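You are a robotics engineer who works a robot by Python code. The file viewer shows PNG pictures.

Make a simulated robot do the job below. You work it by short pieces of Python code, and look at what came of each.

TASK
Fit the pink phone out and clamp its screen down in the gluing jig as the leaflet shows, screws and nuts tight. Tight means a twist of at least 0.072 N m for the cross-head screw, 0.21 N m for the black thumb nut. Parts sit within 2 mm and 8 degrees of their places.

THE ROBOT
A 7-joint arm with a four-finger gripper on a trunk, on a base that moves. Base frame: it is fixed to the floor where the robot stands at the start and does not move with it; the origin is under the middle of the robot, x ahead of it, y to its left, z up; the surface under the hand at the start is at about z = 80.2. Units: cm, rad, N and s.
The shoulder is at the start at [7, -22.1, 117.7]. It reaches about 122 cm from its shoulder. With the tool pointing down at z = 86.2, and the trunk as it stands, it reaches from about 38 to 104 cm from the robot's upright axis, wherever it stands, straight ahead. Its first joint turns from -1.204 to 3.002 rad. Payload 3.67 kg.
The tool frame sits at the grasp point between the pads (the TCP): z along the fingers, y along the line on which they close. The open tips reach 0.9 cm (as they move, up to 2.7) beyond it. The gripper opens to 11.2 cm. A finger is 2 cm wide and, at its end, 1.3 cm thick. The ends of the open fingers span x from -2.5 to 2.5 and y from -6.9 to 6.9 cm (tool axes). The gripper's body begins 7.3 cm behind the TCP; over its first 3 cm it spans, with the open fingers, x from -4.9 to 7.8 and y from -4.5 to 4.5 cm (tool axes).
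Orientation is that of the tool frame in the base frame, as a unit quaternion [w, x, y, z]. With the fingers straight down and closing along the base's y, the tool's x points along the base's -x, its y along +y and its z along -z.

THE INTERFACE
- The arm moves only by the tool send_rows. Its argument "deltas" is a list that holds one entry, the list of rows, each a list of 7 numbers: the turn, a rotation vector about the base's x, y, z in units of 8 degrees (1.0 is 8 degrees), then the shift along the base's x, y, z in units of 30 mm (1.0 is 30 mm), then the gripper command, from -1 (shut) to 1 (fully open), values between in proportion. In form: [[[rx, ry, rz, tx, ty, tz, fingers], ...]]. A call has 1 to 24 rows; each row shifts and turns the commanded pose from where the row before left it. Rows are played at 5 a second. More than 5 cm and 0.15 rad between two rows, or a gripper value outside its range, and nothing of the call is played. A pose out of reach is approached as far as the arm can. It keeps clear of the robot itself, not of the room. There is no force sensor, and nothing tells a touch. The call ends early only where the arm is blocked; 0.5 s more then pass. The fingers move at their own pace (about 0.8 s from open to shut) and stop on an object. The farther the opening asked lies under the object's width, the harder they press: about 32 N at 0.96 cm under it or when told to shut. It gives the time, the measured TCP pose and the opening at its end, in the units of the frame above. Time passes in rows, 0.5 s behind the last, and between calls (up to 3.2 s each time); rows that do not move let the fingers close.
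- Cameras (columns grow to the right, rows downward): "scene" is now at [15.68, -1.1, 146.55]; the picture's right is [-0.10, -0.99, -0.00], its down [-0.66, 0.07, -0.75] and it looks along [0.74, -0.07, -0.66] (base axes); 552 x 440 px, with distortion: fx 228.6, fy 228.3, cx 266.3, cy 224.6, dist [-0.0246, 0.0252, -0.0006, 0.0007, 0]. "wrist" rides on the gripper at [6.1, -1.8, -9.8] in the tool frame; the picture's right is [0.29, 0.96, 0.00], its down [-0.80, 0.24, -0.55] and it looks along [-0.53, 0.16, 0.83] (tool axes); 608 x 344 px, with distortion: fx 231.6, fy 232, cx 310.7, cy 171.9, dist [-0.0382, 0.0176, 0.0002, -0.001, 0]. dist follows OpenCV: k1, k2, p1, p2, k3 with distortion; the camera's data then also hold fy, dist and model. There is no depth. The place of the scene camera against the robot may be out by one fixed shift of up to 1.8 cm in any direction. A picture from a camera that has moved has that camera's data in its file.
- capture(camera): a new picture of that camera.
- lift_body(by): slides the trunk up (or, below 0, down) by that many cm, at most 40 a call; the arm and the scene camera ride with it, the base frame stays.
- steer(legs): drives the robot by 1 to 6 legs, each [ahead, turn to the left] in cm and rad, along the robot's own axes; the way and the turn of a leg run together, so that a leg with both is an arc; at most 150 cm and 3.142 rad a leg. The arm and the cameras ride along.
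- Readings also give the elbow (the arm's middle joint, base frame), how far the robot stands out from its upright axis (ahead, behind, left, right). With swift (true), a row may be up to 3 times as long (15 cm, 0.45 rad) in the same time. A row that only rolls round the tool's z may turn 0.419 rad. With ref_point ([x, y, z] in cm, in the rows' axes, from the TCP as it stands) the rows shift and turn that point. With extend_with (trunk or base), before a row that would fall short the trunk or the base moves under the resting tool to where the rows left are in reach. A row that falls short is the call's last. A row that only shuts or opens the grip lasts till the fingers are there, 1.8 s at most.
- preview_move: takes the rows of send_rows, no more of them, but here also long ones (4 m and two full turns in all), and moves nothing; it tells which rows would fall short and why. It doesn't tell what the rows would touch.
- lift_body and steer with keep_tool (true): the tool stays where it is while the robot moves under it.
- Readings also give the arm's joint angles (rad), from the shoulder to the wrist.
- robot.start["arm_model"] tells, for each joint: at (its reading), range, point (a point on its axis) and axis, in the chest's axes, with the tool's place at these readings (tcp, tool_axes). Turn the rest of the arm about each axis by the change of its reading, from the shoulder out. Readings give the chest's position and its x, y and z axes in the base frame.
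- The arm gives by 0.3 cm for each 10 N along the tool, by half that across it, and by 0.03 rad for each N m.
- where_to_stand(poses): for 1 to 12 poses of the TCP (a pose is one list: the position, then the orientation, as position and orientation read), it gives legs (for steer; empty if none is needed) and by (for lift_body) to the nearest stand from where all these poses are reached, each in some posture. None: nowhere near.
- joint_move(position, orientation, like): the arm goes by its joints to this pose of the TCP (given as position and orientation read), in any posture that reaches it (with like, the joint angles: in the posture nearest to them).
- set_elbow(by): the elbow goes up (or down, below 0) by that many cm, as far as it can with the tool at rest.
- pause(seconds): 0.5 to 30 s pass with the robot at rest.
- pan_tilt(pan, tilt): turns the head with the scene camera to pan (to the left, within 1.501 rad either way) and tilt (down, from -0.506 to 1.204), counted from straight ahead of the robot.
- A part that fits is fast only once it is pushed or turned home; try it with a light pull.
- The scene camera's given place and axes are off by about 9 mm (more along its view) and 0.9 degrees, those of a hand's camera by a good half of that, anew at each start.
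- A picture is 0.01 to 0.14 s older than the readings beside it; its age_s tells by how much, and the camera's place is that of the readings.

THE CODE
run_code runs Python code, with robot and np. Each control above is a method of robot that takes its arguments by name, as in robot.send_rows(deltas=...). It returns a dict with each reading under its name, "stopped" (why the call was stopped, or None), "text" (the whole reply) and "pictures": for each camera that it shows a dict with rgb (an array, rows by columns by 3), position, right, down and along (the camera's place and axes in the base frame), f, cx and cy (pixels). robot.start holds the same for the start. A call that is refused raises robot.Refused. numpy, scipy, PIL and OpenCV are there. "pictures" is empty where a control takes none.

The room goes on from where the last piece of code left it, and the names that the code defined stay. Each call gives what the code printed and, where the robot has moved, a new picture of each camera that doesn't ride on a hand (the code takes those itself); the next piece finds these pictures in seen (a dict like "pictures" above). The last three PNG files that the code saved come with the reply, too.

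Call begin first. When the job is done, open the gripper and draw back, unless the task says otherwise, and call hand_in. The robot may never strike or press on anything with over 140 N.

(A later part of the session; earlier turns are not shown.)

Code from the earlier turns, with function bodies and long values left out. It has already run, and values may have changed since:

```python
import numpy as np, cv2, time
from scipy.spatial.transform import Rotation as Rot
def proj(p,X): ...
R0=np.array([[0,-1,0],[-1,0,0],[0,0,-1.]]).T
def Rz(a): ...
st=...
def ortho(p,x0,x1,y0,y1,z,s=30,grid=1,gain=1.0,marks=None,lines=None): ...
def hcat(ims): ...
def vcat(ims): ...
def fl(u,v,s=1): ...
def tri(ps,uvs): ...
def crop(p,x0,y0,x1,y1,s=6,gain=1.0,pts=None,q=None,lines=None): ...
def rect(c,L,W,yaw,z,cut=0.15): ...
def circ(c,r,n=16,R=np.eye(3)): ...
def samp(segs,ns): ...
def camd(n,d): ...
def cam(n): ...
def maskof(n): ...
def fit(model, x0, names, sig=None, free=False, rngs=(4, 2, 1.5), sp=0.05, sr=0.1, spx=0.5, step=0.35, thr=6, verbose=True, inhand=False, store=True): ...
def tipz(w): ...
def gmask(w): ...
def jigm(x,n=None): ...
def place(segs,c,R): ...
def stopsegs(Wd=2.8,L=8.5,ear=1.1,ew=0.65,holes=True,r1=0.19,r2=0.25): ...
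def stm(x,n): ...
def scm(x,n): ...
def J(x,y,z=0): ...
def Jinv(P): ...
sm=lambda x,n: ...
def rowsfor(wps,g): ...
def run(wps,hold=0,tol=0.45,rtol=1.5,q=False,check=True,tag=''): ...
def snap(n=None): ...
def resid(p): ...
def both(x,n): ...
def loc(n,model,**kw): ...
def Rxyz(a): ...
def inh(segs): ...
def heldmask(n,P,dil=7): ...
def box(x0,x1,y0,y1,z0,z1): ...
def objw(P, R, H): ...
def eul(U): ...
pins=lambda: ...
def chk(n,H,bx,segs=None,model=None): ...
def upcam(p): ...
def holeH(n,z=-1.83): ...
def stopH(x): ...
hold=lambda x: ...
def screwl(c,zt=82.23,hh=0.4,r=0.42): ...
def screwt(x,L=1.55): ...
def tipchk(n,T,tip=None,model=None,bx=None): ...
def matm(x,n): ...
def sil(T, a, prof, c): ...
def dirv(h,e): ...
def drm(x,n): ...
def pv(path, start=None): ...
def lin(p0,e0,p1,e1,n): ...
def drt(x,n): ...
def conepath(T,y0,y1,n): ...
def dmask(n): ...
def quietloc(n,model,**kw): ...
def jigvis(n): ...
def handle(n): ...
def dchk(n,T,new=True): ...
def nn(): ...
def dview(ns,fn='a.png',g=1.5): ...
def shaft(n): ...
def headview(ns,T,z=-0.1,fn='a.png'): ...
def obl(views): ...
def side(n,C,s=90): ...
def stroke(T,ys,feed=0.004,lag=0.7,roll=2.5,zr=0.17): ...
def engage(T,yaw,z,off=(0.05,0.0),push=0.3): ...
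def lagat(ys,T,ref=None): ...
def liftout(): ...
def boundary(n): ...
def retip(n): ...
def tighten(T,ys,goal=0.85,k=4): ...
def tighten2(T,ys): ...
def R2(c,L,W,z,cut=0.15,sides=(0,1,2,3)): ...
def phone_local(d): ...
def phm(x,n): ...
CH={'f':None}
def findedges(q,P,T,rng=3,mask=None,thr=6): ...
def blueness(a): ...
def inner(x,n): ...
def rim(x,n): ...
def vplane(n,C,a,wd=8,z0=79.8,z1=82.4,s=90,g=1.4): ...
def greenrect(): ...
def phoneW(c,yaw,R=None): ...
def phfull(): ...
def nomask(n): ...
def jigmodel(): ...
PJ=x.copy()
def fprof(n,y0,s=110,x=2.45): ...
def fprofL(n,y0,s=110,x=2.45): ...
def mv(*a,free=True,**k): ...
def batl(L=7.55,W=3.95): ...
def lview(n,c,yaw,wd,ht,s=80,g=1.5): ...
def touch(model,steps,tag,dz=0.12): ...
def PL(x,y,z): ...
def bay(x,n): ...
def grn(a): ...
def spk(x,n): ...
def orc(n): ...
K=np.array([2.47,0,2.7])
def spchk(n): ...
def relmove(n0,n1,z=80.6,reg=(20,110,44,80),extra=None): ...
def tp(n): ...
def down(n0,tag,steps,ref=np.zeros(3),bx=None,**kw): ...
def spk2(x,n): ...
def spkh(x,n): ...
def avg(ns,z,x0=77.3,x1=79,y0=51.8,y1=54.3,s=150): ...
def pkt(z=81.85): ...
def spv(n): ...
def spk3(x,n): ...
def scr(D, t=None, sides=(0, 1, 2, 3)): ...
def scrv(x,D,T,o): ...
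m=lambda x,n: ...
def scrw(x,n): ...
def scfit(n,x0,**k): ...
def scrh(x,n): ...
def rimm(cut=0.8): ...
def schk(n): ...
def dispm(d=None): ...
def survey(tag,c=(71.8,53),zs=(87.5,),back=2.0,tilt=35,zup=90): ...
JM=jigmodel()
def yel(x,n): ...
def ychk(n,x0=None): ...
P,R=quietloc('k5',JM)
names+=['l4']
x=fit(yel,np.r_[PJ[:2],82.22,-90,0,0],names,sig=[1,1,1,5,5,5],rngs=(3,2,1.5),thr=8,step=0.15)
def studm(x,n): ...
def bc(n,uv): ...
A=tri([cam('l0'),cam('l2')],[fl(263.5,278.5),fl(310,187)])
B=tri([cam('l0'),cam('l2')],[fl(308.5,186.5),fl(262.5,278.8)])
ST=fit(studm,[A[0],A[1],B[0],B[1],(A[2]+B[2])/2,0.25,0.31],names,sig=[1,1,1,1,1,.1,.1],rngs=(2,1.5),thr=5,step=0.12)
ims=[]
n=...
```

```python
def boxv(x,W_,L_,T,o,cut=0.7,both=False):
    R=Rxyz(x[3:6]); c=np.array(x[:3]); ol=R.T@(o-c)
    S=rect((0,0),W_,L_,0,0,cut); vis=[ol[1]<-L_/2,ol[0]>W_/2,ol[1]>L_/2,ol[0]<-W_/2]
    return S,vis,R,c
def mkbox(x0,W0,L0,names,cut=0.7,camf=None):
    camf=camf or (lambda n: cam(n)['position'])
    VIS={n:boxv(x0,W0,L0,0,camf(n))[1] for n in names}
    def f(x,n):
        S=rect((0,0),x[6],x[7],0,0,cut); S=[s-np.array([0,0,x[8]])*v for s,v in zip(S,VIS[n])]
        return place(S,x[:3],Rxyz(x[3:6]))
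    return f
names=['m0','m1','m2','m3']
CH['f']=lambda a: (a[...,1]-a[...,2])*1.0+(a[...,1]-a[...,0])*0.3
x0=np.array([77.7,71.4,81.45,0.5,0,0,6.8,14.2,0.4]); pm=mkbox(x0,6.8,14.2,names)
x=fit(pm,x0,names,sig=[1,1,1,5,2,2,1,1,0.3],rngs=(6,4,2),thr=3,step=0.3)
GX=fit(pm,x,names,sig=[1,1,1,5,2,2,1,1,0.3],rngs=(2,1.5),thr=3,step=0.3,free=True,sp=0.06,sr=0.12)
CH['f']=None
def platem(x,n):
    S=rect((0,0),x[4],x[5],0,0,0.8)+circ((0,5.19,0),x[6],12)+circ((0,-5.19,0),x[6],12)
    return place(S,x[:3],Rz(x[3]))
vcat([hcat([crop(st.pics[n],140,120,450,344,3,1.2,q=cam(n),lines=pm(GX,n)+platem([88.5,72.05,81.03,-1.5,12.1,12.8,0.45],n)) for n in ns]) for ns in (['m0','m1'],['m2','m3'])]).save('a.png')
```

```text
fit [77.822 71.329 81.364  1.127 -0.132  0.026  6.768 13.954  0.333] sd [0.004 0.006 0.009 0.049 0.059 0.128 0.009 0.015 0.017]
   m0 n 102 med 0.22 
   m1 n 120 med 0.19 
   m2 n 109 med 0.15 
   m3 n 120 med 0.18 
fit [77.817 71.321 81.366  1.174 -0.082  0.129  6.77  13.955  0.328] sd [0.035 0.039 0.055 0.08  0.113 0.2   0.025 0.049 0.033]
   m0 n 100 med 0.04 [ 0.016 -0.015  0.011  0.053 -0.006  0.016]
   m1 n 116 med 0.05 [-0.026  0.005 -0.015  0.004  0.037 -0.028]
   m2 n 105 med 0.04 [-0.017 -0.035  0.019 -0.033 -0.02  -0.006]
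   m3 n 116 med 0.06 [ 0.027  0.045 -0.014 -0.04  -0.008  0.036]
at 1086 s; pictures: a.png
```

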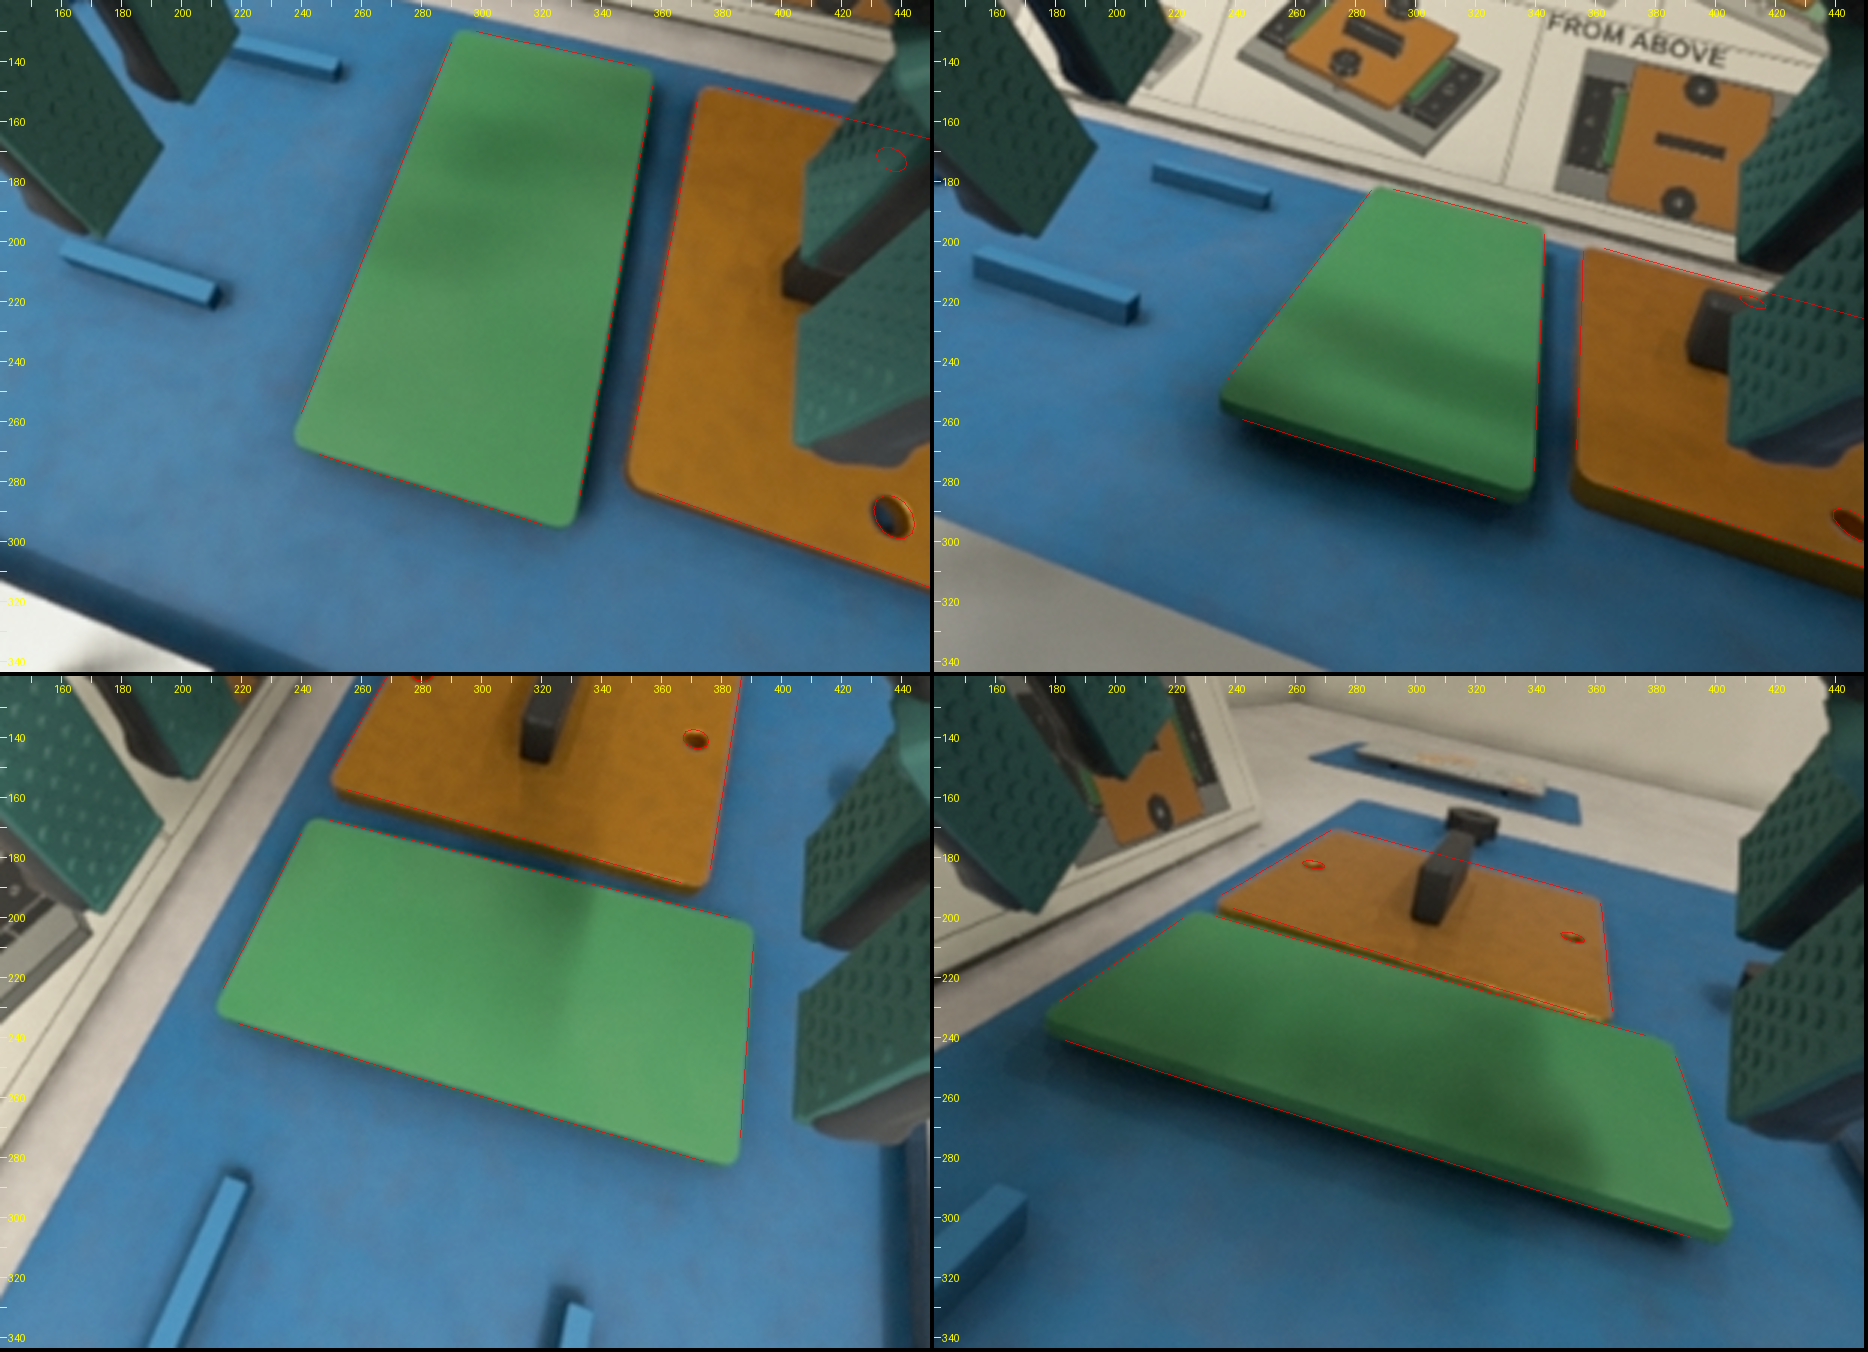

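```python
GC=np.r_[GX[:3],GX[3],0,0]; GD=GX[6:9]
def gpad(x,n,o=None):
    o=cam(n)['position'] if o is None else o
    S,vis,R,c=boxv(x,GD[0],GD[1],GD[2],o); S=[s-np.array([0,0,GD[2]])*v for s,v in zip(S,vis)]; return place(S,c,R)
GCH=lambda a: (a[...,1]-a[...,2])*1.0+(a[...,1]-a[...,0])*0.3
def gloc(n,x=None):
    CH['f']=GCH
    try: return loc(n,gpad(GC if x is None else x,n),rngs=(3,2,1.5),thr=3)
    finally: CH['f']=None
G=GC[:3]+Rz(GC[3])@np.array([0,-3.3,0])
mv((G[0],G[1],89),yaw=GC[3],w=7.6,q=True)
mv((G[0],G[1],84.3),v=1.5,hold=2,q=True); snap('n0'); P,R=gloc('n0')
T=G+[-0.1,0,2.02]
mv(d=T-P+[0,0,0.15],v=0.5,hold=2,free=False,q=True); snap('n1'); P,R=gloc('n1'); print(P-T)
crop(st.pics['n1'],150,70,450,320,4,1.3,q=cam('n1'),lines=gpad(GC,'n1')).save('a.png')
```

```text
n0 n 74 med 0.05 [ 0.011 -0.011  0.068  0.109 -0.028 -0.022]
n0 true [77.876 68.008 84.3  ] [ 1.21  0.21 -0.21] true-cmd [ 0.    -0.017  0.016]
   n1 n 71 med 0.05 [ 0.03  -0.015  0.045  0.209 -0.025  0.058]
n1 true [77.8   68.05  83.534] [ 1.22  0.35 -0.22] true-cmd [0.015 0.012 0.015]
[0.015 0.029 0.148]
at 1092 s; pictures: scene, a.png
```

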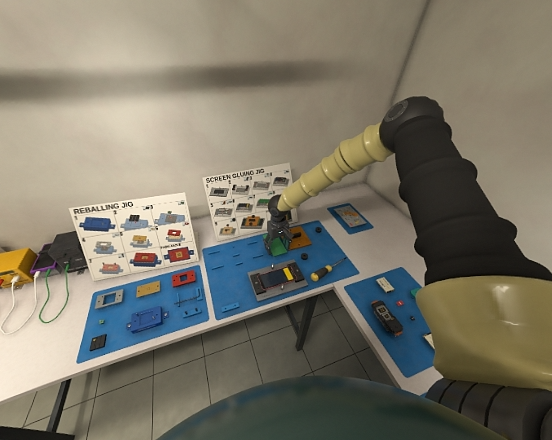

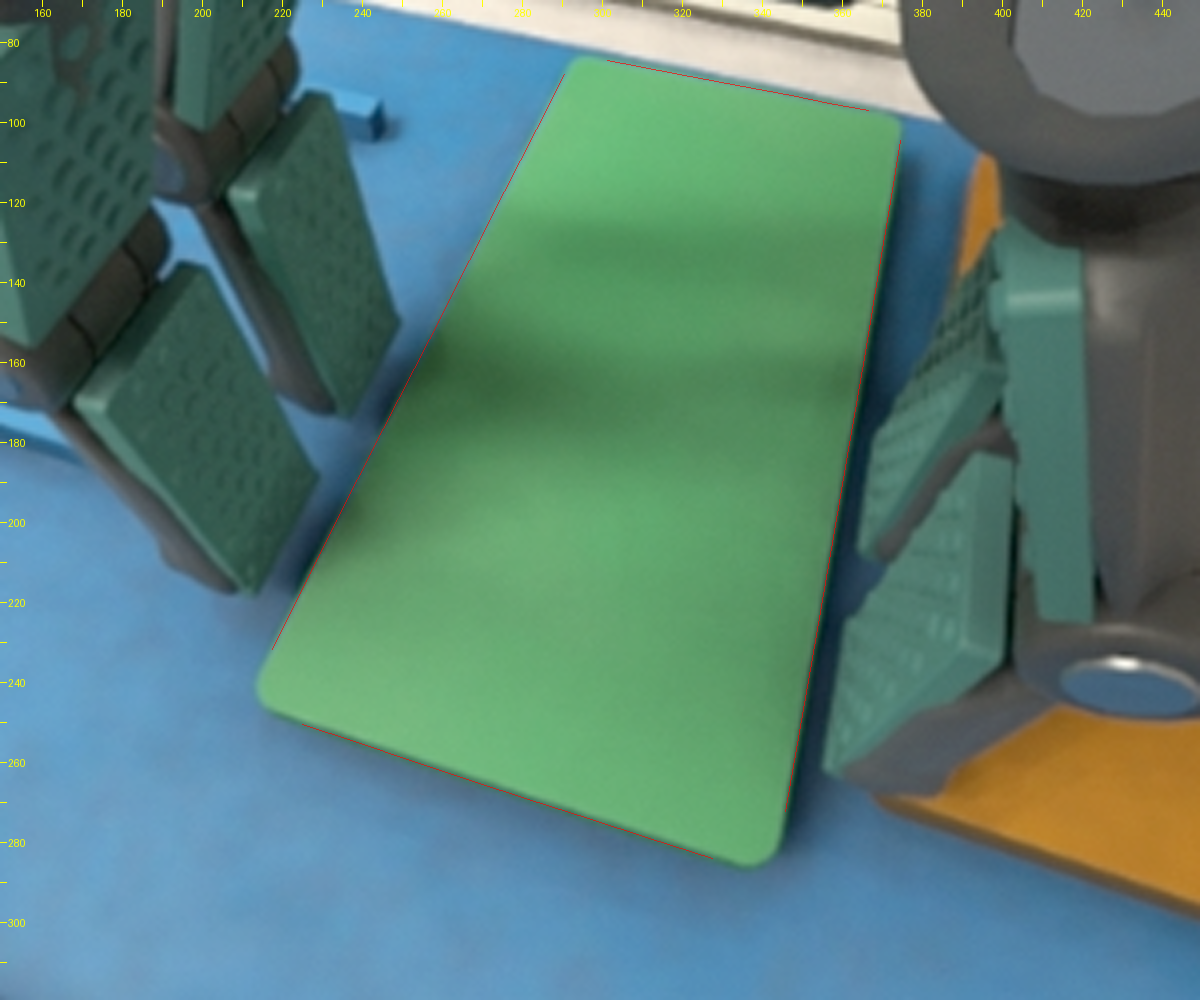

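```python
mv(d=(0,0,-0.15),hold=1,free=False,q=True)
mv(d=(-0.6,0,0),v=0.15,hold=1,free=False,q=True); snap('n2')
mv(w=7.1,hold=2,free=False,q=True); mv(w=6.3,hold=3,free=False); snap('n3')
def gph(x,n): return place(gpad(x,n,upcam(st.pics[n])['position']),(0,0,0),R0.T)
def gin(n,x0,sig=[1,1,1,5,5,5]):
    CH['f']=GCH
    try: return fit(gph,x0,[n],sig=sig,inhand=True,rngs=(3,2,1.5),thr=3,step=0.25)
    finally: CH['f']=None
HG=gin('n3',[0,3.3,-2.02,0,-0.3,0.2])
mv(d=(0,0,0.3),v=0.15,hold=2,free=False,q=True); snap('n4'); gin('n4',HG)
mv(d=(0,0,0.7),v=0.3,hold=3,free=False); snap('n5'); gin('n5',HG)
hcat([crop(st.pics[n],170,70,430,310,3,1.3) for n in ('n3','n5')]).save('a.png')
```

```text
p [77.237 68.065 83.44 ] err [0.052 0.027 0.071] ypr [ 1.1  0.1 -0.4] rerr [ 0.1  -0.4  -0.12] w 7.0 j [ 1.86  0.54  0.51  1.58  1.94  0.7  -2.42] t 1096.0 
fit [ 0.111  3.33  -2.035 -2.228 -0.195  0.079] sd [0.009 0.008 0.026 0.084 0.164 0.462]
   n3 n 81 med 0.05 
fit [ 0.11   3.329 -2.034 -2.248 -0.142  0.022] sd [0.009 0.008 0.026 0.083 0.162 0.455]
   n4 n 81 med 0.03 
 p [77.267 68.054 84.24 ] err [ 0.082  0.016 -0.129] ypr [ 1.3  0.1 -0.1] rerr [ 0.07 -0.15  0.13] w 7.0 j [ 1.88  0.55  0.51  1.59  1.94  0.7  -2.43] t 1098.2 
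fit [ 0.112  3.327 -2.033 -2.254 -0.107 -0.088] sd [0.009 0.008 0.026 0.083 0.161 0.458]
   n5 n 81 med 0.03
at 1098 s; pictures: scene, a.png
```

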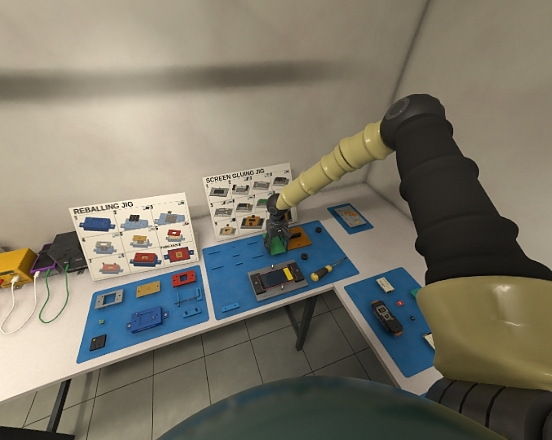

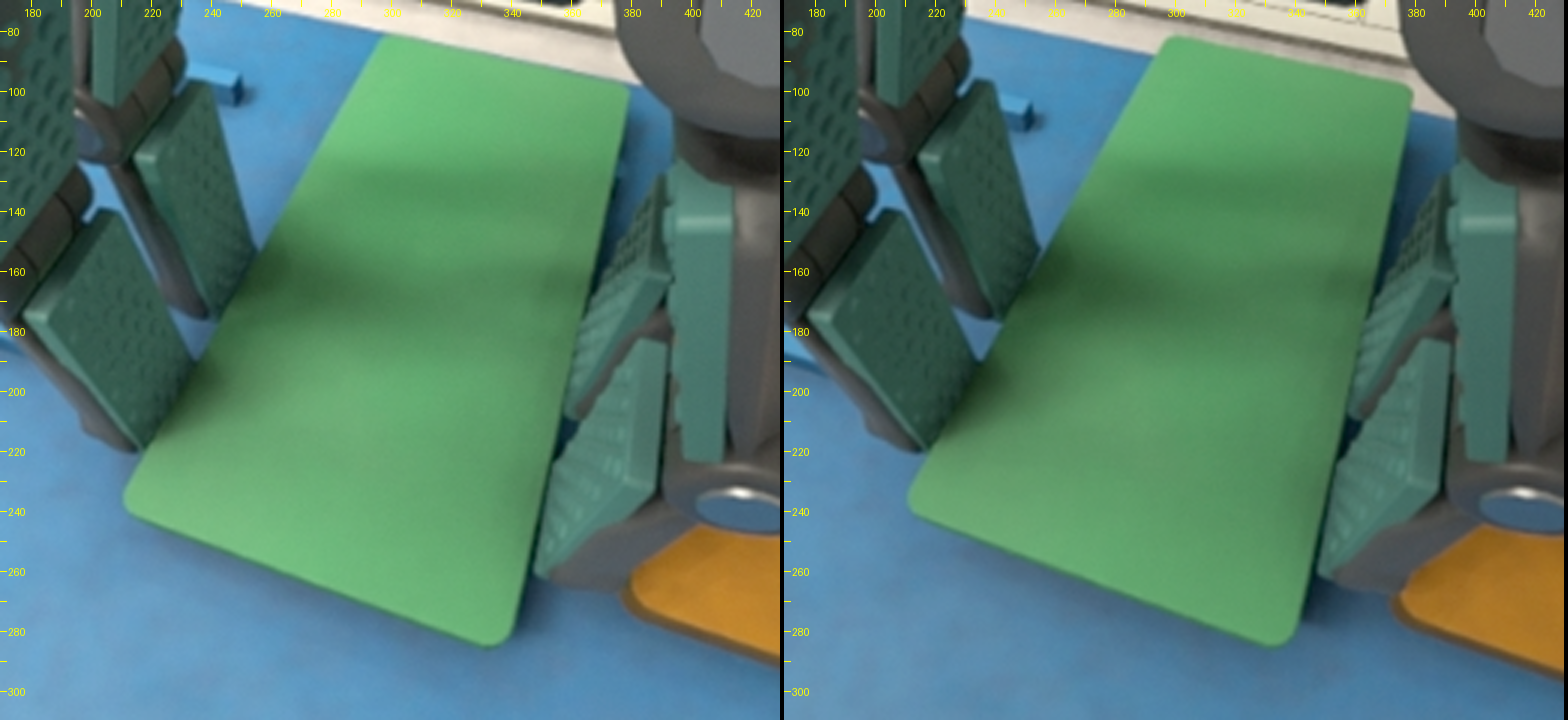

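```python
mv(d=(0,0,-0.98),v=0.3,hold=2,free=False,q=True)
mv(w=7.35,hold=3,free=False,q=True)
mv(yaw=st.e[0]-2.25,d=(-0.03,0,0),hold=2,free=False,q=True); snap('n6'); HG=gin('n6',[0,3.3,-2.02,0,-0.3,0.2])
mv(w=6.3,hold=4,free=False); snap('n7'); HG=gin('n7',[0,3.3,-2.02,0,-0.3,0.2])
mv(d=(0,0,0.3),v=0.15,hold=1,free=False,q=True)
mv(d=(0,0,0.7),v=0.3,hold=3,free=False); snap('n8'); gin('n8',HG)
hcat([crop(st.pics[n],170,70,430,310,3,1.3) for n in ('n7','n8')]).save('a.png')
```

```text
fit [ 0.031  3.328 -1.965 -0.106 -0.266  0.409] sd [0.009 0.008 0.023 0.079 0.145 0.429]
   n6 n 81 med 0.04 
 p [77.154 68.043 83.33 ] err [-0.001  0.004 -0.059] ypr [-0.9  0.1 -0.3] rerr [ 0.14 -0.29  0.21] w 6.81 j [ 1.86  0.54  0.51  1.58  1.94  0.7  -2.39] t 1103.0 
fit [-0.018  3.341 -2.012  0.236 -0.498 -0.41 ] sd [0.015 0.01  0.032 0.094 0.205 0.433]
   n7 n 70 med 0.03 
 p [77.259 68.06  84.3  ] err [ 0.104  0.022 -0.089] ypr [-0.9  0.1 -0.1] rerr [ 0.07 -0.15  0.21] w 6.81 j [ 1.88  0.55  0.51  1.59  1.94  0.71 -2.39] t 1105.1 
fit [-0.014  3.337 -2.008  0.228 -0.365 -0.49 ] sd [0.015 0.01  0.032 0.095 0.207 0.433]
   n8 n 70 med 0.04
at 1105 s; pictures: scene, a.png
```

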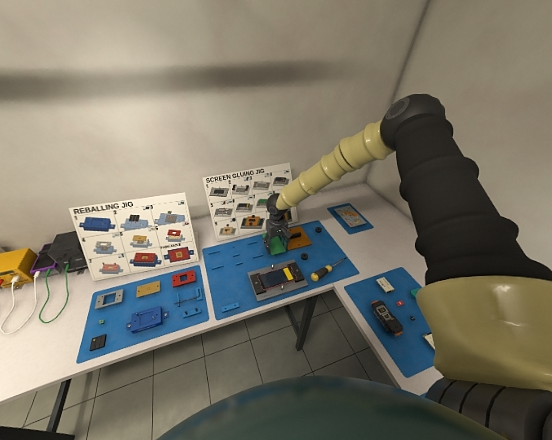

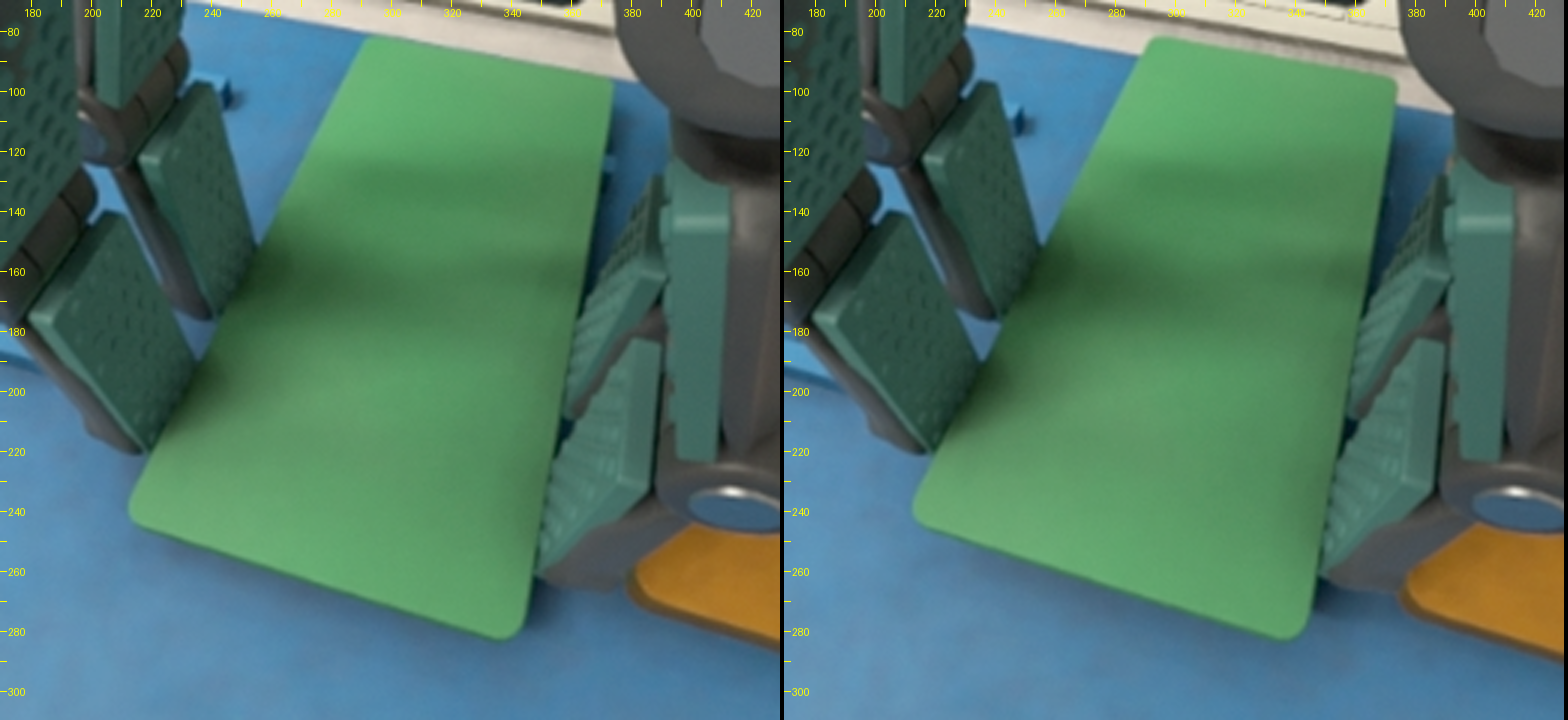

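```python
HG=gin('n8',np.r_[HG[:3],0,-0.3,0.2],sig=[1,1,1,5,0.1,0.1])
bxG=box(HG[0]-3.42,HG[0]+3.42,HG[1]-7.05,HG[1]+7.05,HG[2]-0.4,HG[2]); refG=R0.T@HG[:3]
TG=np.array([71.84,53.03,82.29+0.35])
def gchk(n,H,bx,T):
    snap(n); heldmask(n,bx); P,R=loc(n,JM,verbose=False); U=R@R0.T; c=P+U@H[:3]; e=Rot.from_matrix(U@Rxyz(H[3:])).as_euler('ZXY',degrees=True)
    d=c-T; e=e-[YT,0,0]; print('   rel',d,e.round(2),'w',st.w); return d,e
YT=-90.1
mv(d=(0,0,4.4),v=1.0,q=True)
mv(TG+[0,0,4.0],yaw=-90,tilt=0,roll=0,ref=refG,v=1.2,wv=5,hold=2,q=True); d,e=gchk('o0',HG,bxG,TG)
mk=st.pics['o0'].pop('mask'); gin('o0',HG); st.pics['o0']['mask']=mk
for i,z in enumerate([2.4,1.0,0.4]):
    g=0.8 if i<2 else 0.5
    mv(d=np.r_[-g*d[:2],z-d[2]],yaw=st.e[0]-g*e[0]*0.8,tilt=st.e[1]-g*e[1]*0.7,roll=st.e[2]-g*e[2]*0.7,ref=refG,v=0.6,hold=2,free=False,q=True); n='o%d'%(i+1); d,e=gchk(n,HG,bxG,TG)
crop(st.pics[n],170,60,420,320,5,1.3).save('a.png')
```

```text
fit [-0.002  3.341 -2.023  0.253 -0.304  0.173] sd [0.01  0.007 0.018 0.096 0.091 0.098]
   n8 n 70 med 0.05 
o0 true [68.537 53.113 88.433] [-89.69   0.36  -0.04] true-cmd [ 0.026  0.074 -0.166]
   rel [0.05  0.102 3.791] [0.66 0.05 0.13] w 6.81
fit [-0.013  3.322 -2.015  0.121 -0.163 -0.603] sd [0.015 0.01  0.032 0.095 0.206 0.439]
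   o0 n 70 med 0.04 
o1 true [68.488 53.068 87.066] [-90.11   0.22  -0.25] true-cmd [ 0.016  0.083 -0.144]
   rel [-0.003  0.025  2.415] [ 0.24 -0.09 -0.07] w 6.81
o2 true [68.466 53.101 85.693] [-90.16   0.3   -0.18] true-cmd [-0.007  0.127 -0.099]
   rel [-0.022  0.056  1.047] [ 0.19 -0.   -0.01] w 6.81
o3 true [68.489 53.025 85.065] [-90.19   0.28  -0.14] true-cmd [ 0.005  0.076 -0.079]
   rel [-0.001 -0.019  0.419] [ 0.16 -0.02  0.03] w 6.81
at 1115 s; pictures: scene, a.png
```

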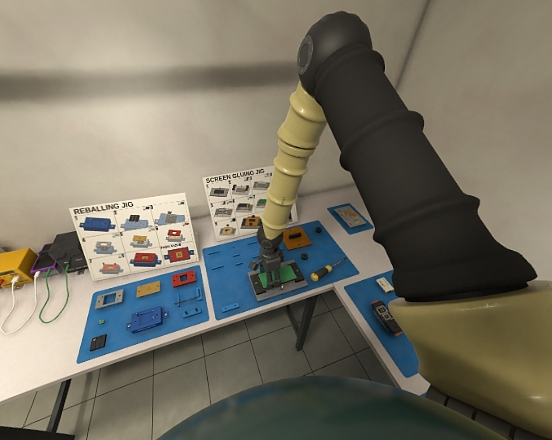

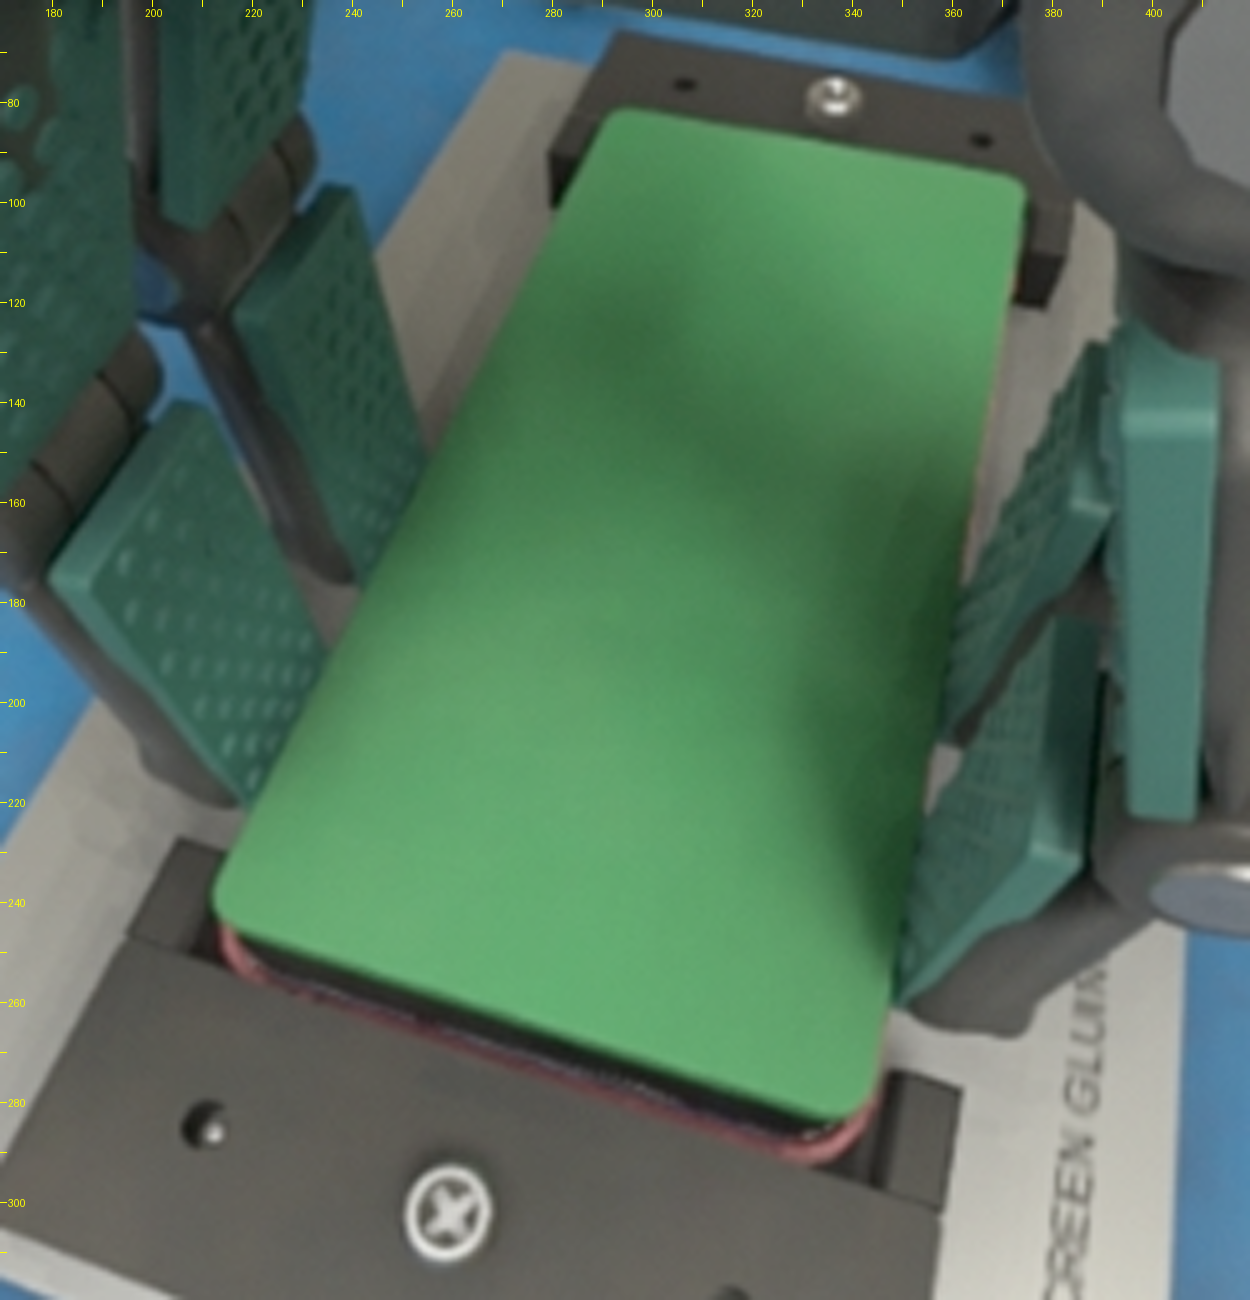

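```python
for i,dz in enumerate([0.22,0.12,0.1,0.08]):
    mv(d=np.r_[-0.4*(d[:2]+[0.03,0]),-dz],ref=refG,hold=1,free=False,q=True); n='p%d'%i; d,e=gchk(n,HG,bxG,TG)
    if tp(n)[0][2]-st.cp[2]>0.0: break
print('release')
mv(w=7.25,hold=3,free=False); snap('p5')
mv(d=(0,0,1.0),v=0.5,hold=1,free=False,q=True); snap('p6')
mv(d=(0,0,3.5),v=1.5,q=True); mv(w=11.2,roll=0,tilt=0,hold=2,q=True)
names=survey('q',zs=(88.2,))
for n in names: loc(n,JM,verbose=False)
CH['f']=GCH
x0=np.r_[TG,-90,0,0,GD]; pm=mkbox(x0,6.8,14,names)
x=fit(pm,x0,names,sig=[1,1,1,5,2,2,.1,.1,0.1],rngs=(3,2,1.5),thr=3,step=0.3); CH['f']=None
print(x[:3]-PJ[:3]); GP=x.copy()
vcat([hcat([crop(st.pics[n],140,130,450,320,3,1.4) for n in ns]) for ns in (names[:2],names[2:4])]).save('a.png')
```

```text
p0 true [68.506 53.056 84.853] [-90.15   0.27  -0.19] true-cmd [ 0.033  0.1   -0.071]
   rel [0.016 0.013 0.206] [ 0.21 -0.03 -0.02] w 6.81
p1 true [68.402 53.014 84.702] [-90.17   0.35  -0.18] true-cmd [-0.052  0.063 -0.102]
   rel [-0.085 -0.03   0.059] [ 0.18  0.05 -0.01] w 6.81
p2 true [68.428 53.051 84.68 ] [-90.19   0.4   -0.1 ] true-cmd [-0.048  0.087 -0.023]
   rel [-0.057  0.008  0.041] [0.17 0.09 0.07] w 6.81
p3 true [68.429 53.059 84.68 ] [-90.2    0.4   -0.14] true-cmd [-0.058  0.098  0.056]
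   rel [-0.057  0.014  0.04 ] [0.16 0.09 0.03] w 6.81
release
 p [68.539 52.919 84.56 ] err [ 0.052 -0.041 -0.064] ypr [-90.6   0.3  -0.1] rerr [-0.08 -0.29  0.02] w 7.28 j [ 2.08  0.09  0.11  1.98  2.16  0.18 -0.6 ] t 1118.2 
q0 true [71.865 51.017 88.197] [-0.05 35.43 -0.16] true-cmd [ 0.045  0.028 -0.023]
q1 true [67.269 53.092 88.15 ] [-89.78  35.2   -0.68] true-cmd [-0.02   0.09  -0.038]
q2 true [71.915 55.143 88.202] [-179.78   35.33   -0.29] true-cmd [ 0.072  0.151 -0.01 ]
q3 true [76.308 52.962 88.231] [90.1  35.33 -0.4 ] true-cmd [0.014 0.003 0.025]
fit [ 71.815  53.06   82.687 -90.189  -0.055  -0.048   6.762  13.985   0.394] sd [0.005 0.002 0.006 0.036 0.037 0.058 0.008 0.012 0.011]
   q0 n 114 med 0.16 
   q1 n 116 med 0.13 
   q2 n 114 med 0.12 
   q3 n 116 med 0.20 
[-0.025  0.039  0.481]
at 1147 s; pictures: scene, a.png
```

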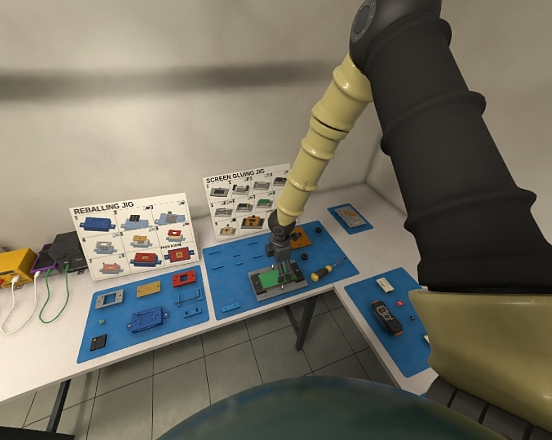

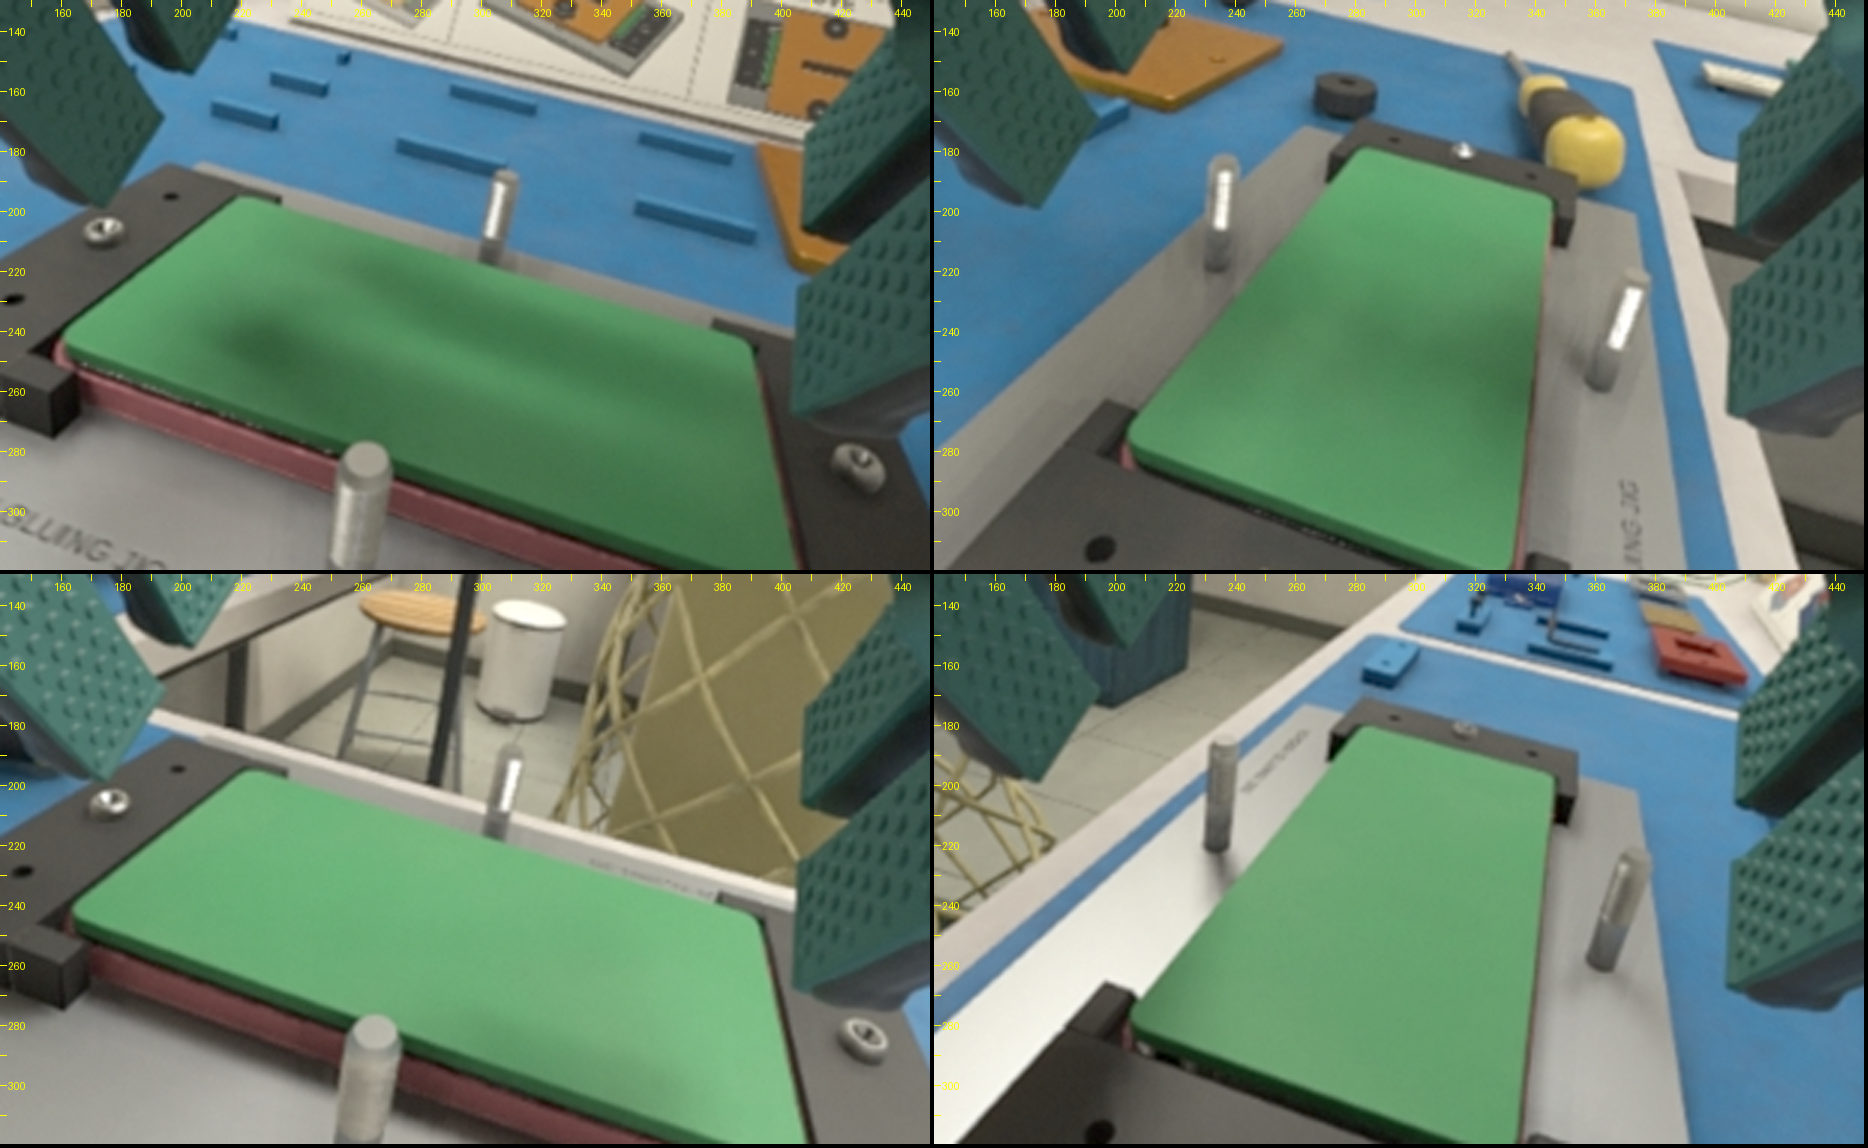

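```python
mv((80,60,93),yaw=-180,q=True)
mv((87,71,92),yaw=-90,q=True)
mv((86.5,72,90),hold=1,q=True); snap('r0')
mv((83,72,87.5),tilt=35,hold=1,q=True); snap('r1')
mv((88,69,92),tilt=0,q=True); mv(yaw=0,q=True)
mv((88.5,70,91),hold=1,q=True); snap('r2')
mv((88.5,65,88),tilt=35,hold=1,q=True); snap('r3')
mv((88,69,92),tilt=0,q=True)
names=['r0','r1','r2','r3']
vcat([hcat([crop(st.pics[n],140,120,450,344,3,1.2,q=cam(n),lines=platem([88.5,72.05,81.03,-1.5,12.1,12.8,0.45],n)) for n in ns]) for ns in (names[:2],names[2:])]).save('a.png')
```

```text
at 1165 s; pictures: scene, a.png
```

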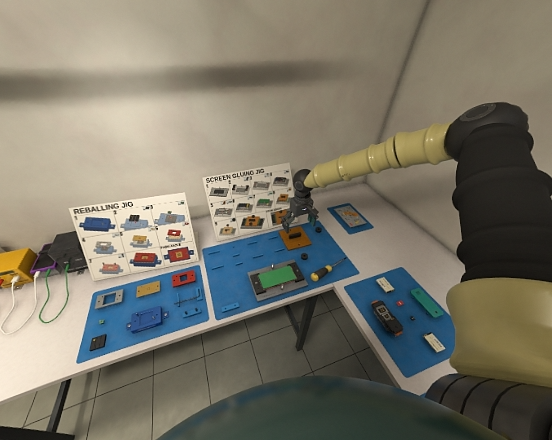

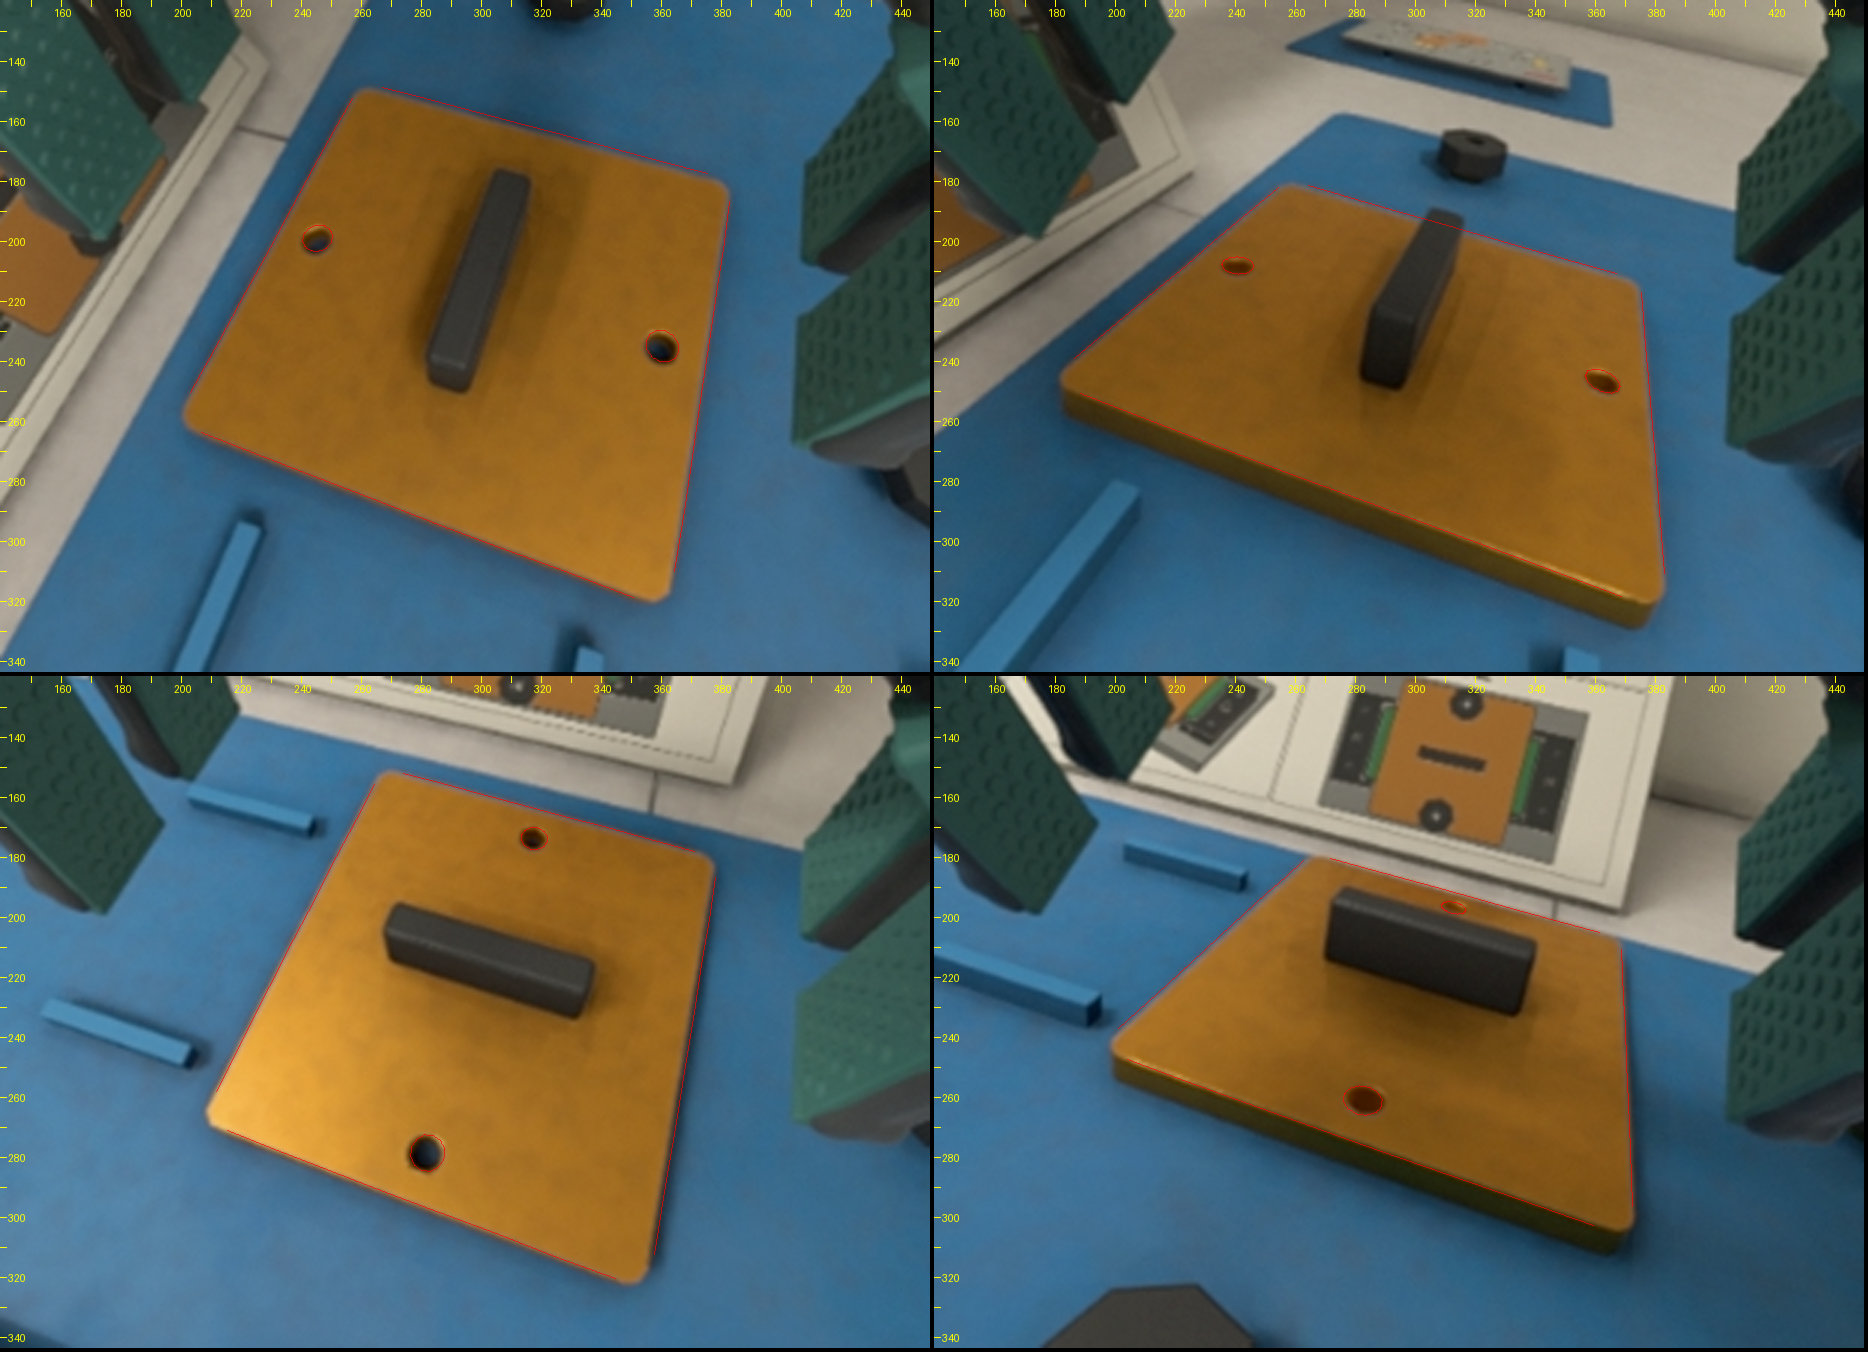

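```python
OCH=lambda a: (a[...,0]-a[...,2])*0.8
x0=np.array([88.5,72.05,81.03,-1.5,0,0,12.0,12.8,0.8,5.19,0.45]); pb=mkbox(x0,12,12.8,names,cut=0.9)
def pl2(x,n): return pb(x,n)+place(circ((0,x[9],0),x[10],12)+circ((0,-x[9],0),x[10],12),x[:3],Rxyz(x[3:6]))
CH['f']=OCH
OX=fit(pl2,x0,names,sig=[1,1,1,5,0.1,0.1,1,1,0.3,.2,.1],rngs=(3,2,1.5),thr=3,step=0.25,free=True,sp=0.06,sr=0.12)
def hnd(x,n):
    o=cam(n)['position']; xx=np.r_[OX[:2],x[0],OX[3],0,0]
    S,vis,R,c=boxv(xx,6.0,1.2,0,o,0.25); S=rect((x[3],x[4]),x[1],x[2],0,0,0.25); S=[s-np.array([0,0,x[0]-OX[2]])*v for s,v in zip(S,vis)]; return place(S,c,R)
HN=fit(hnd,[83.0,6,1.2,0,0],names,rngs=(4,2,1.5),thr=3,step=0.2); CH['f']=None
vcat([hcat([crop(st.pics[n],170,140,420,330,3,1.2,q=cam(n),lines=pl2(OX,n)+hnd(HN,n)) for n in ns]) for ns in (names[:2],names[2:])]).save('a.png')
```

```text
fit [88.499 72.072 80.915 -1.382 -0.07   0.043 12.058 12.85   0.631  5.197  0.415] sd [0.035 0.039 0.056 0.071 0.071 0.071 0.037 0.04  0.018 0.018 0.007]
   r0 n 168 med 0.10 [-0.031 -0.004  0.078 -0.041 -0.114 -0.067]
   r1 n 186 med 0.07 [ 0.029 -0.004  0.002  0.01   0.088 -0.034]
   r2 n 170 med 0.07 [ 0.047 -0.008 -0.021  0.058 -0.055  0.073]
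   r3 n 189 med 0.05 [-0.045  0.015 -0.058  0.04   0.     0.042]
fit [83.085  5.903  1.083  0.011 -0.01 ] sd [0.012 0.025 0.01  0.012 0.005]
   r0 n 60 med 0.34 
   r1 n 60 med 0.18 
   r2 n 60 med 0.45 
   r3 n 60 med 0.32
at 1165 s; pictures: a.png
```

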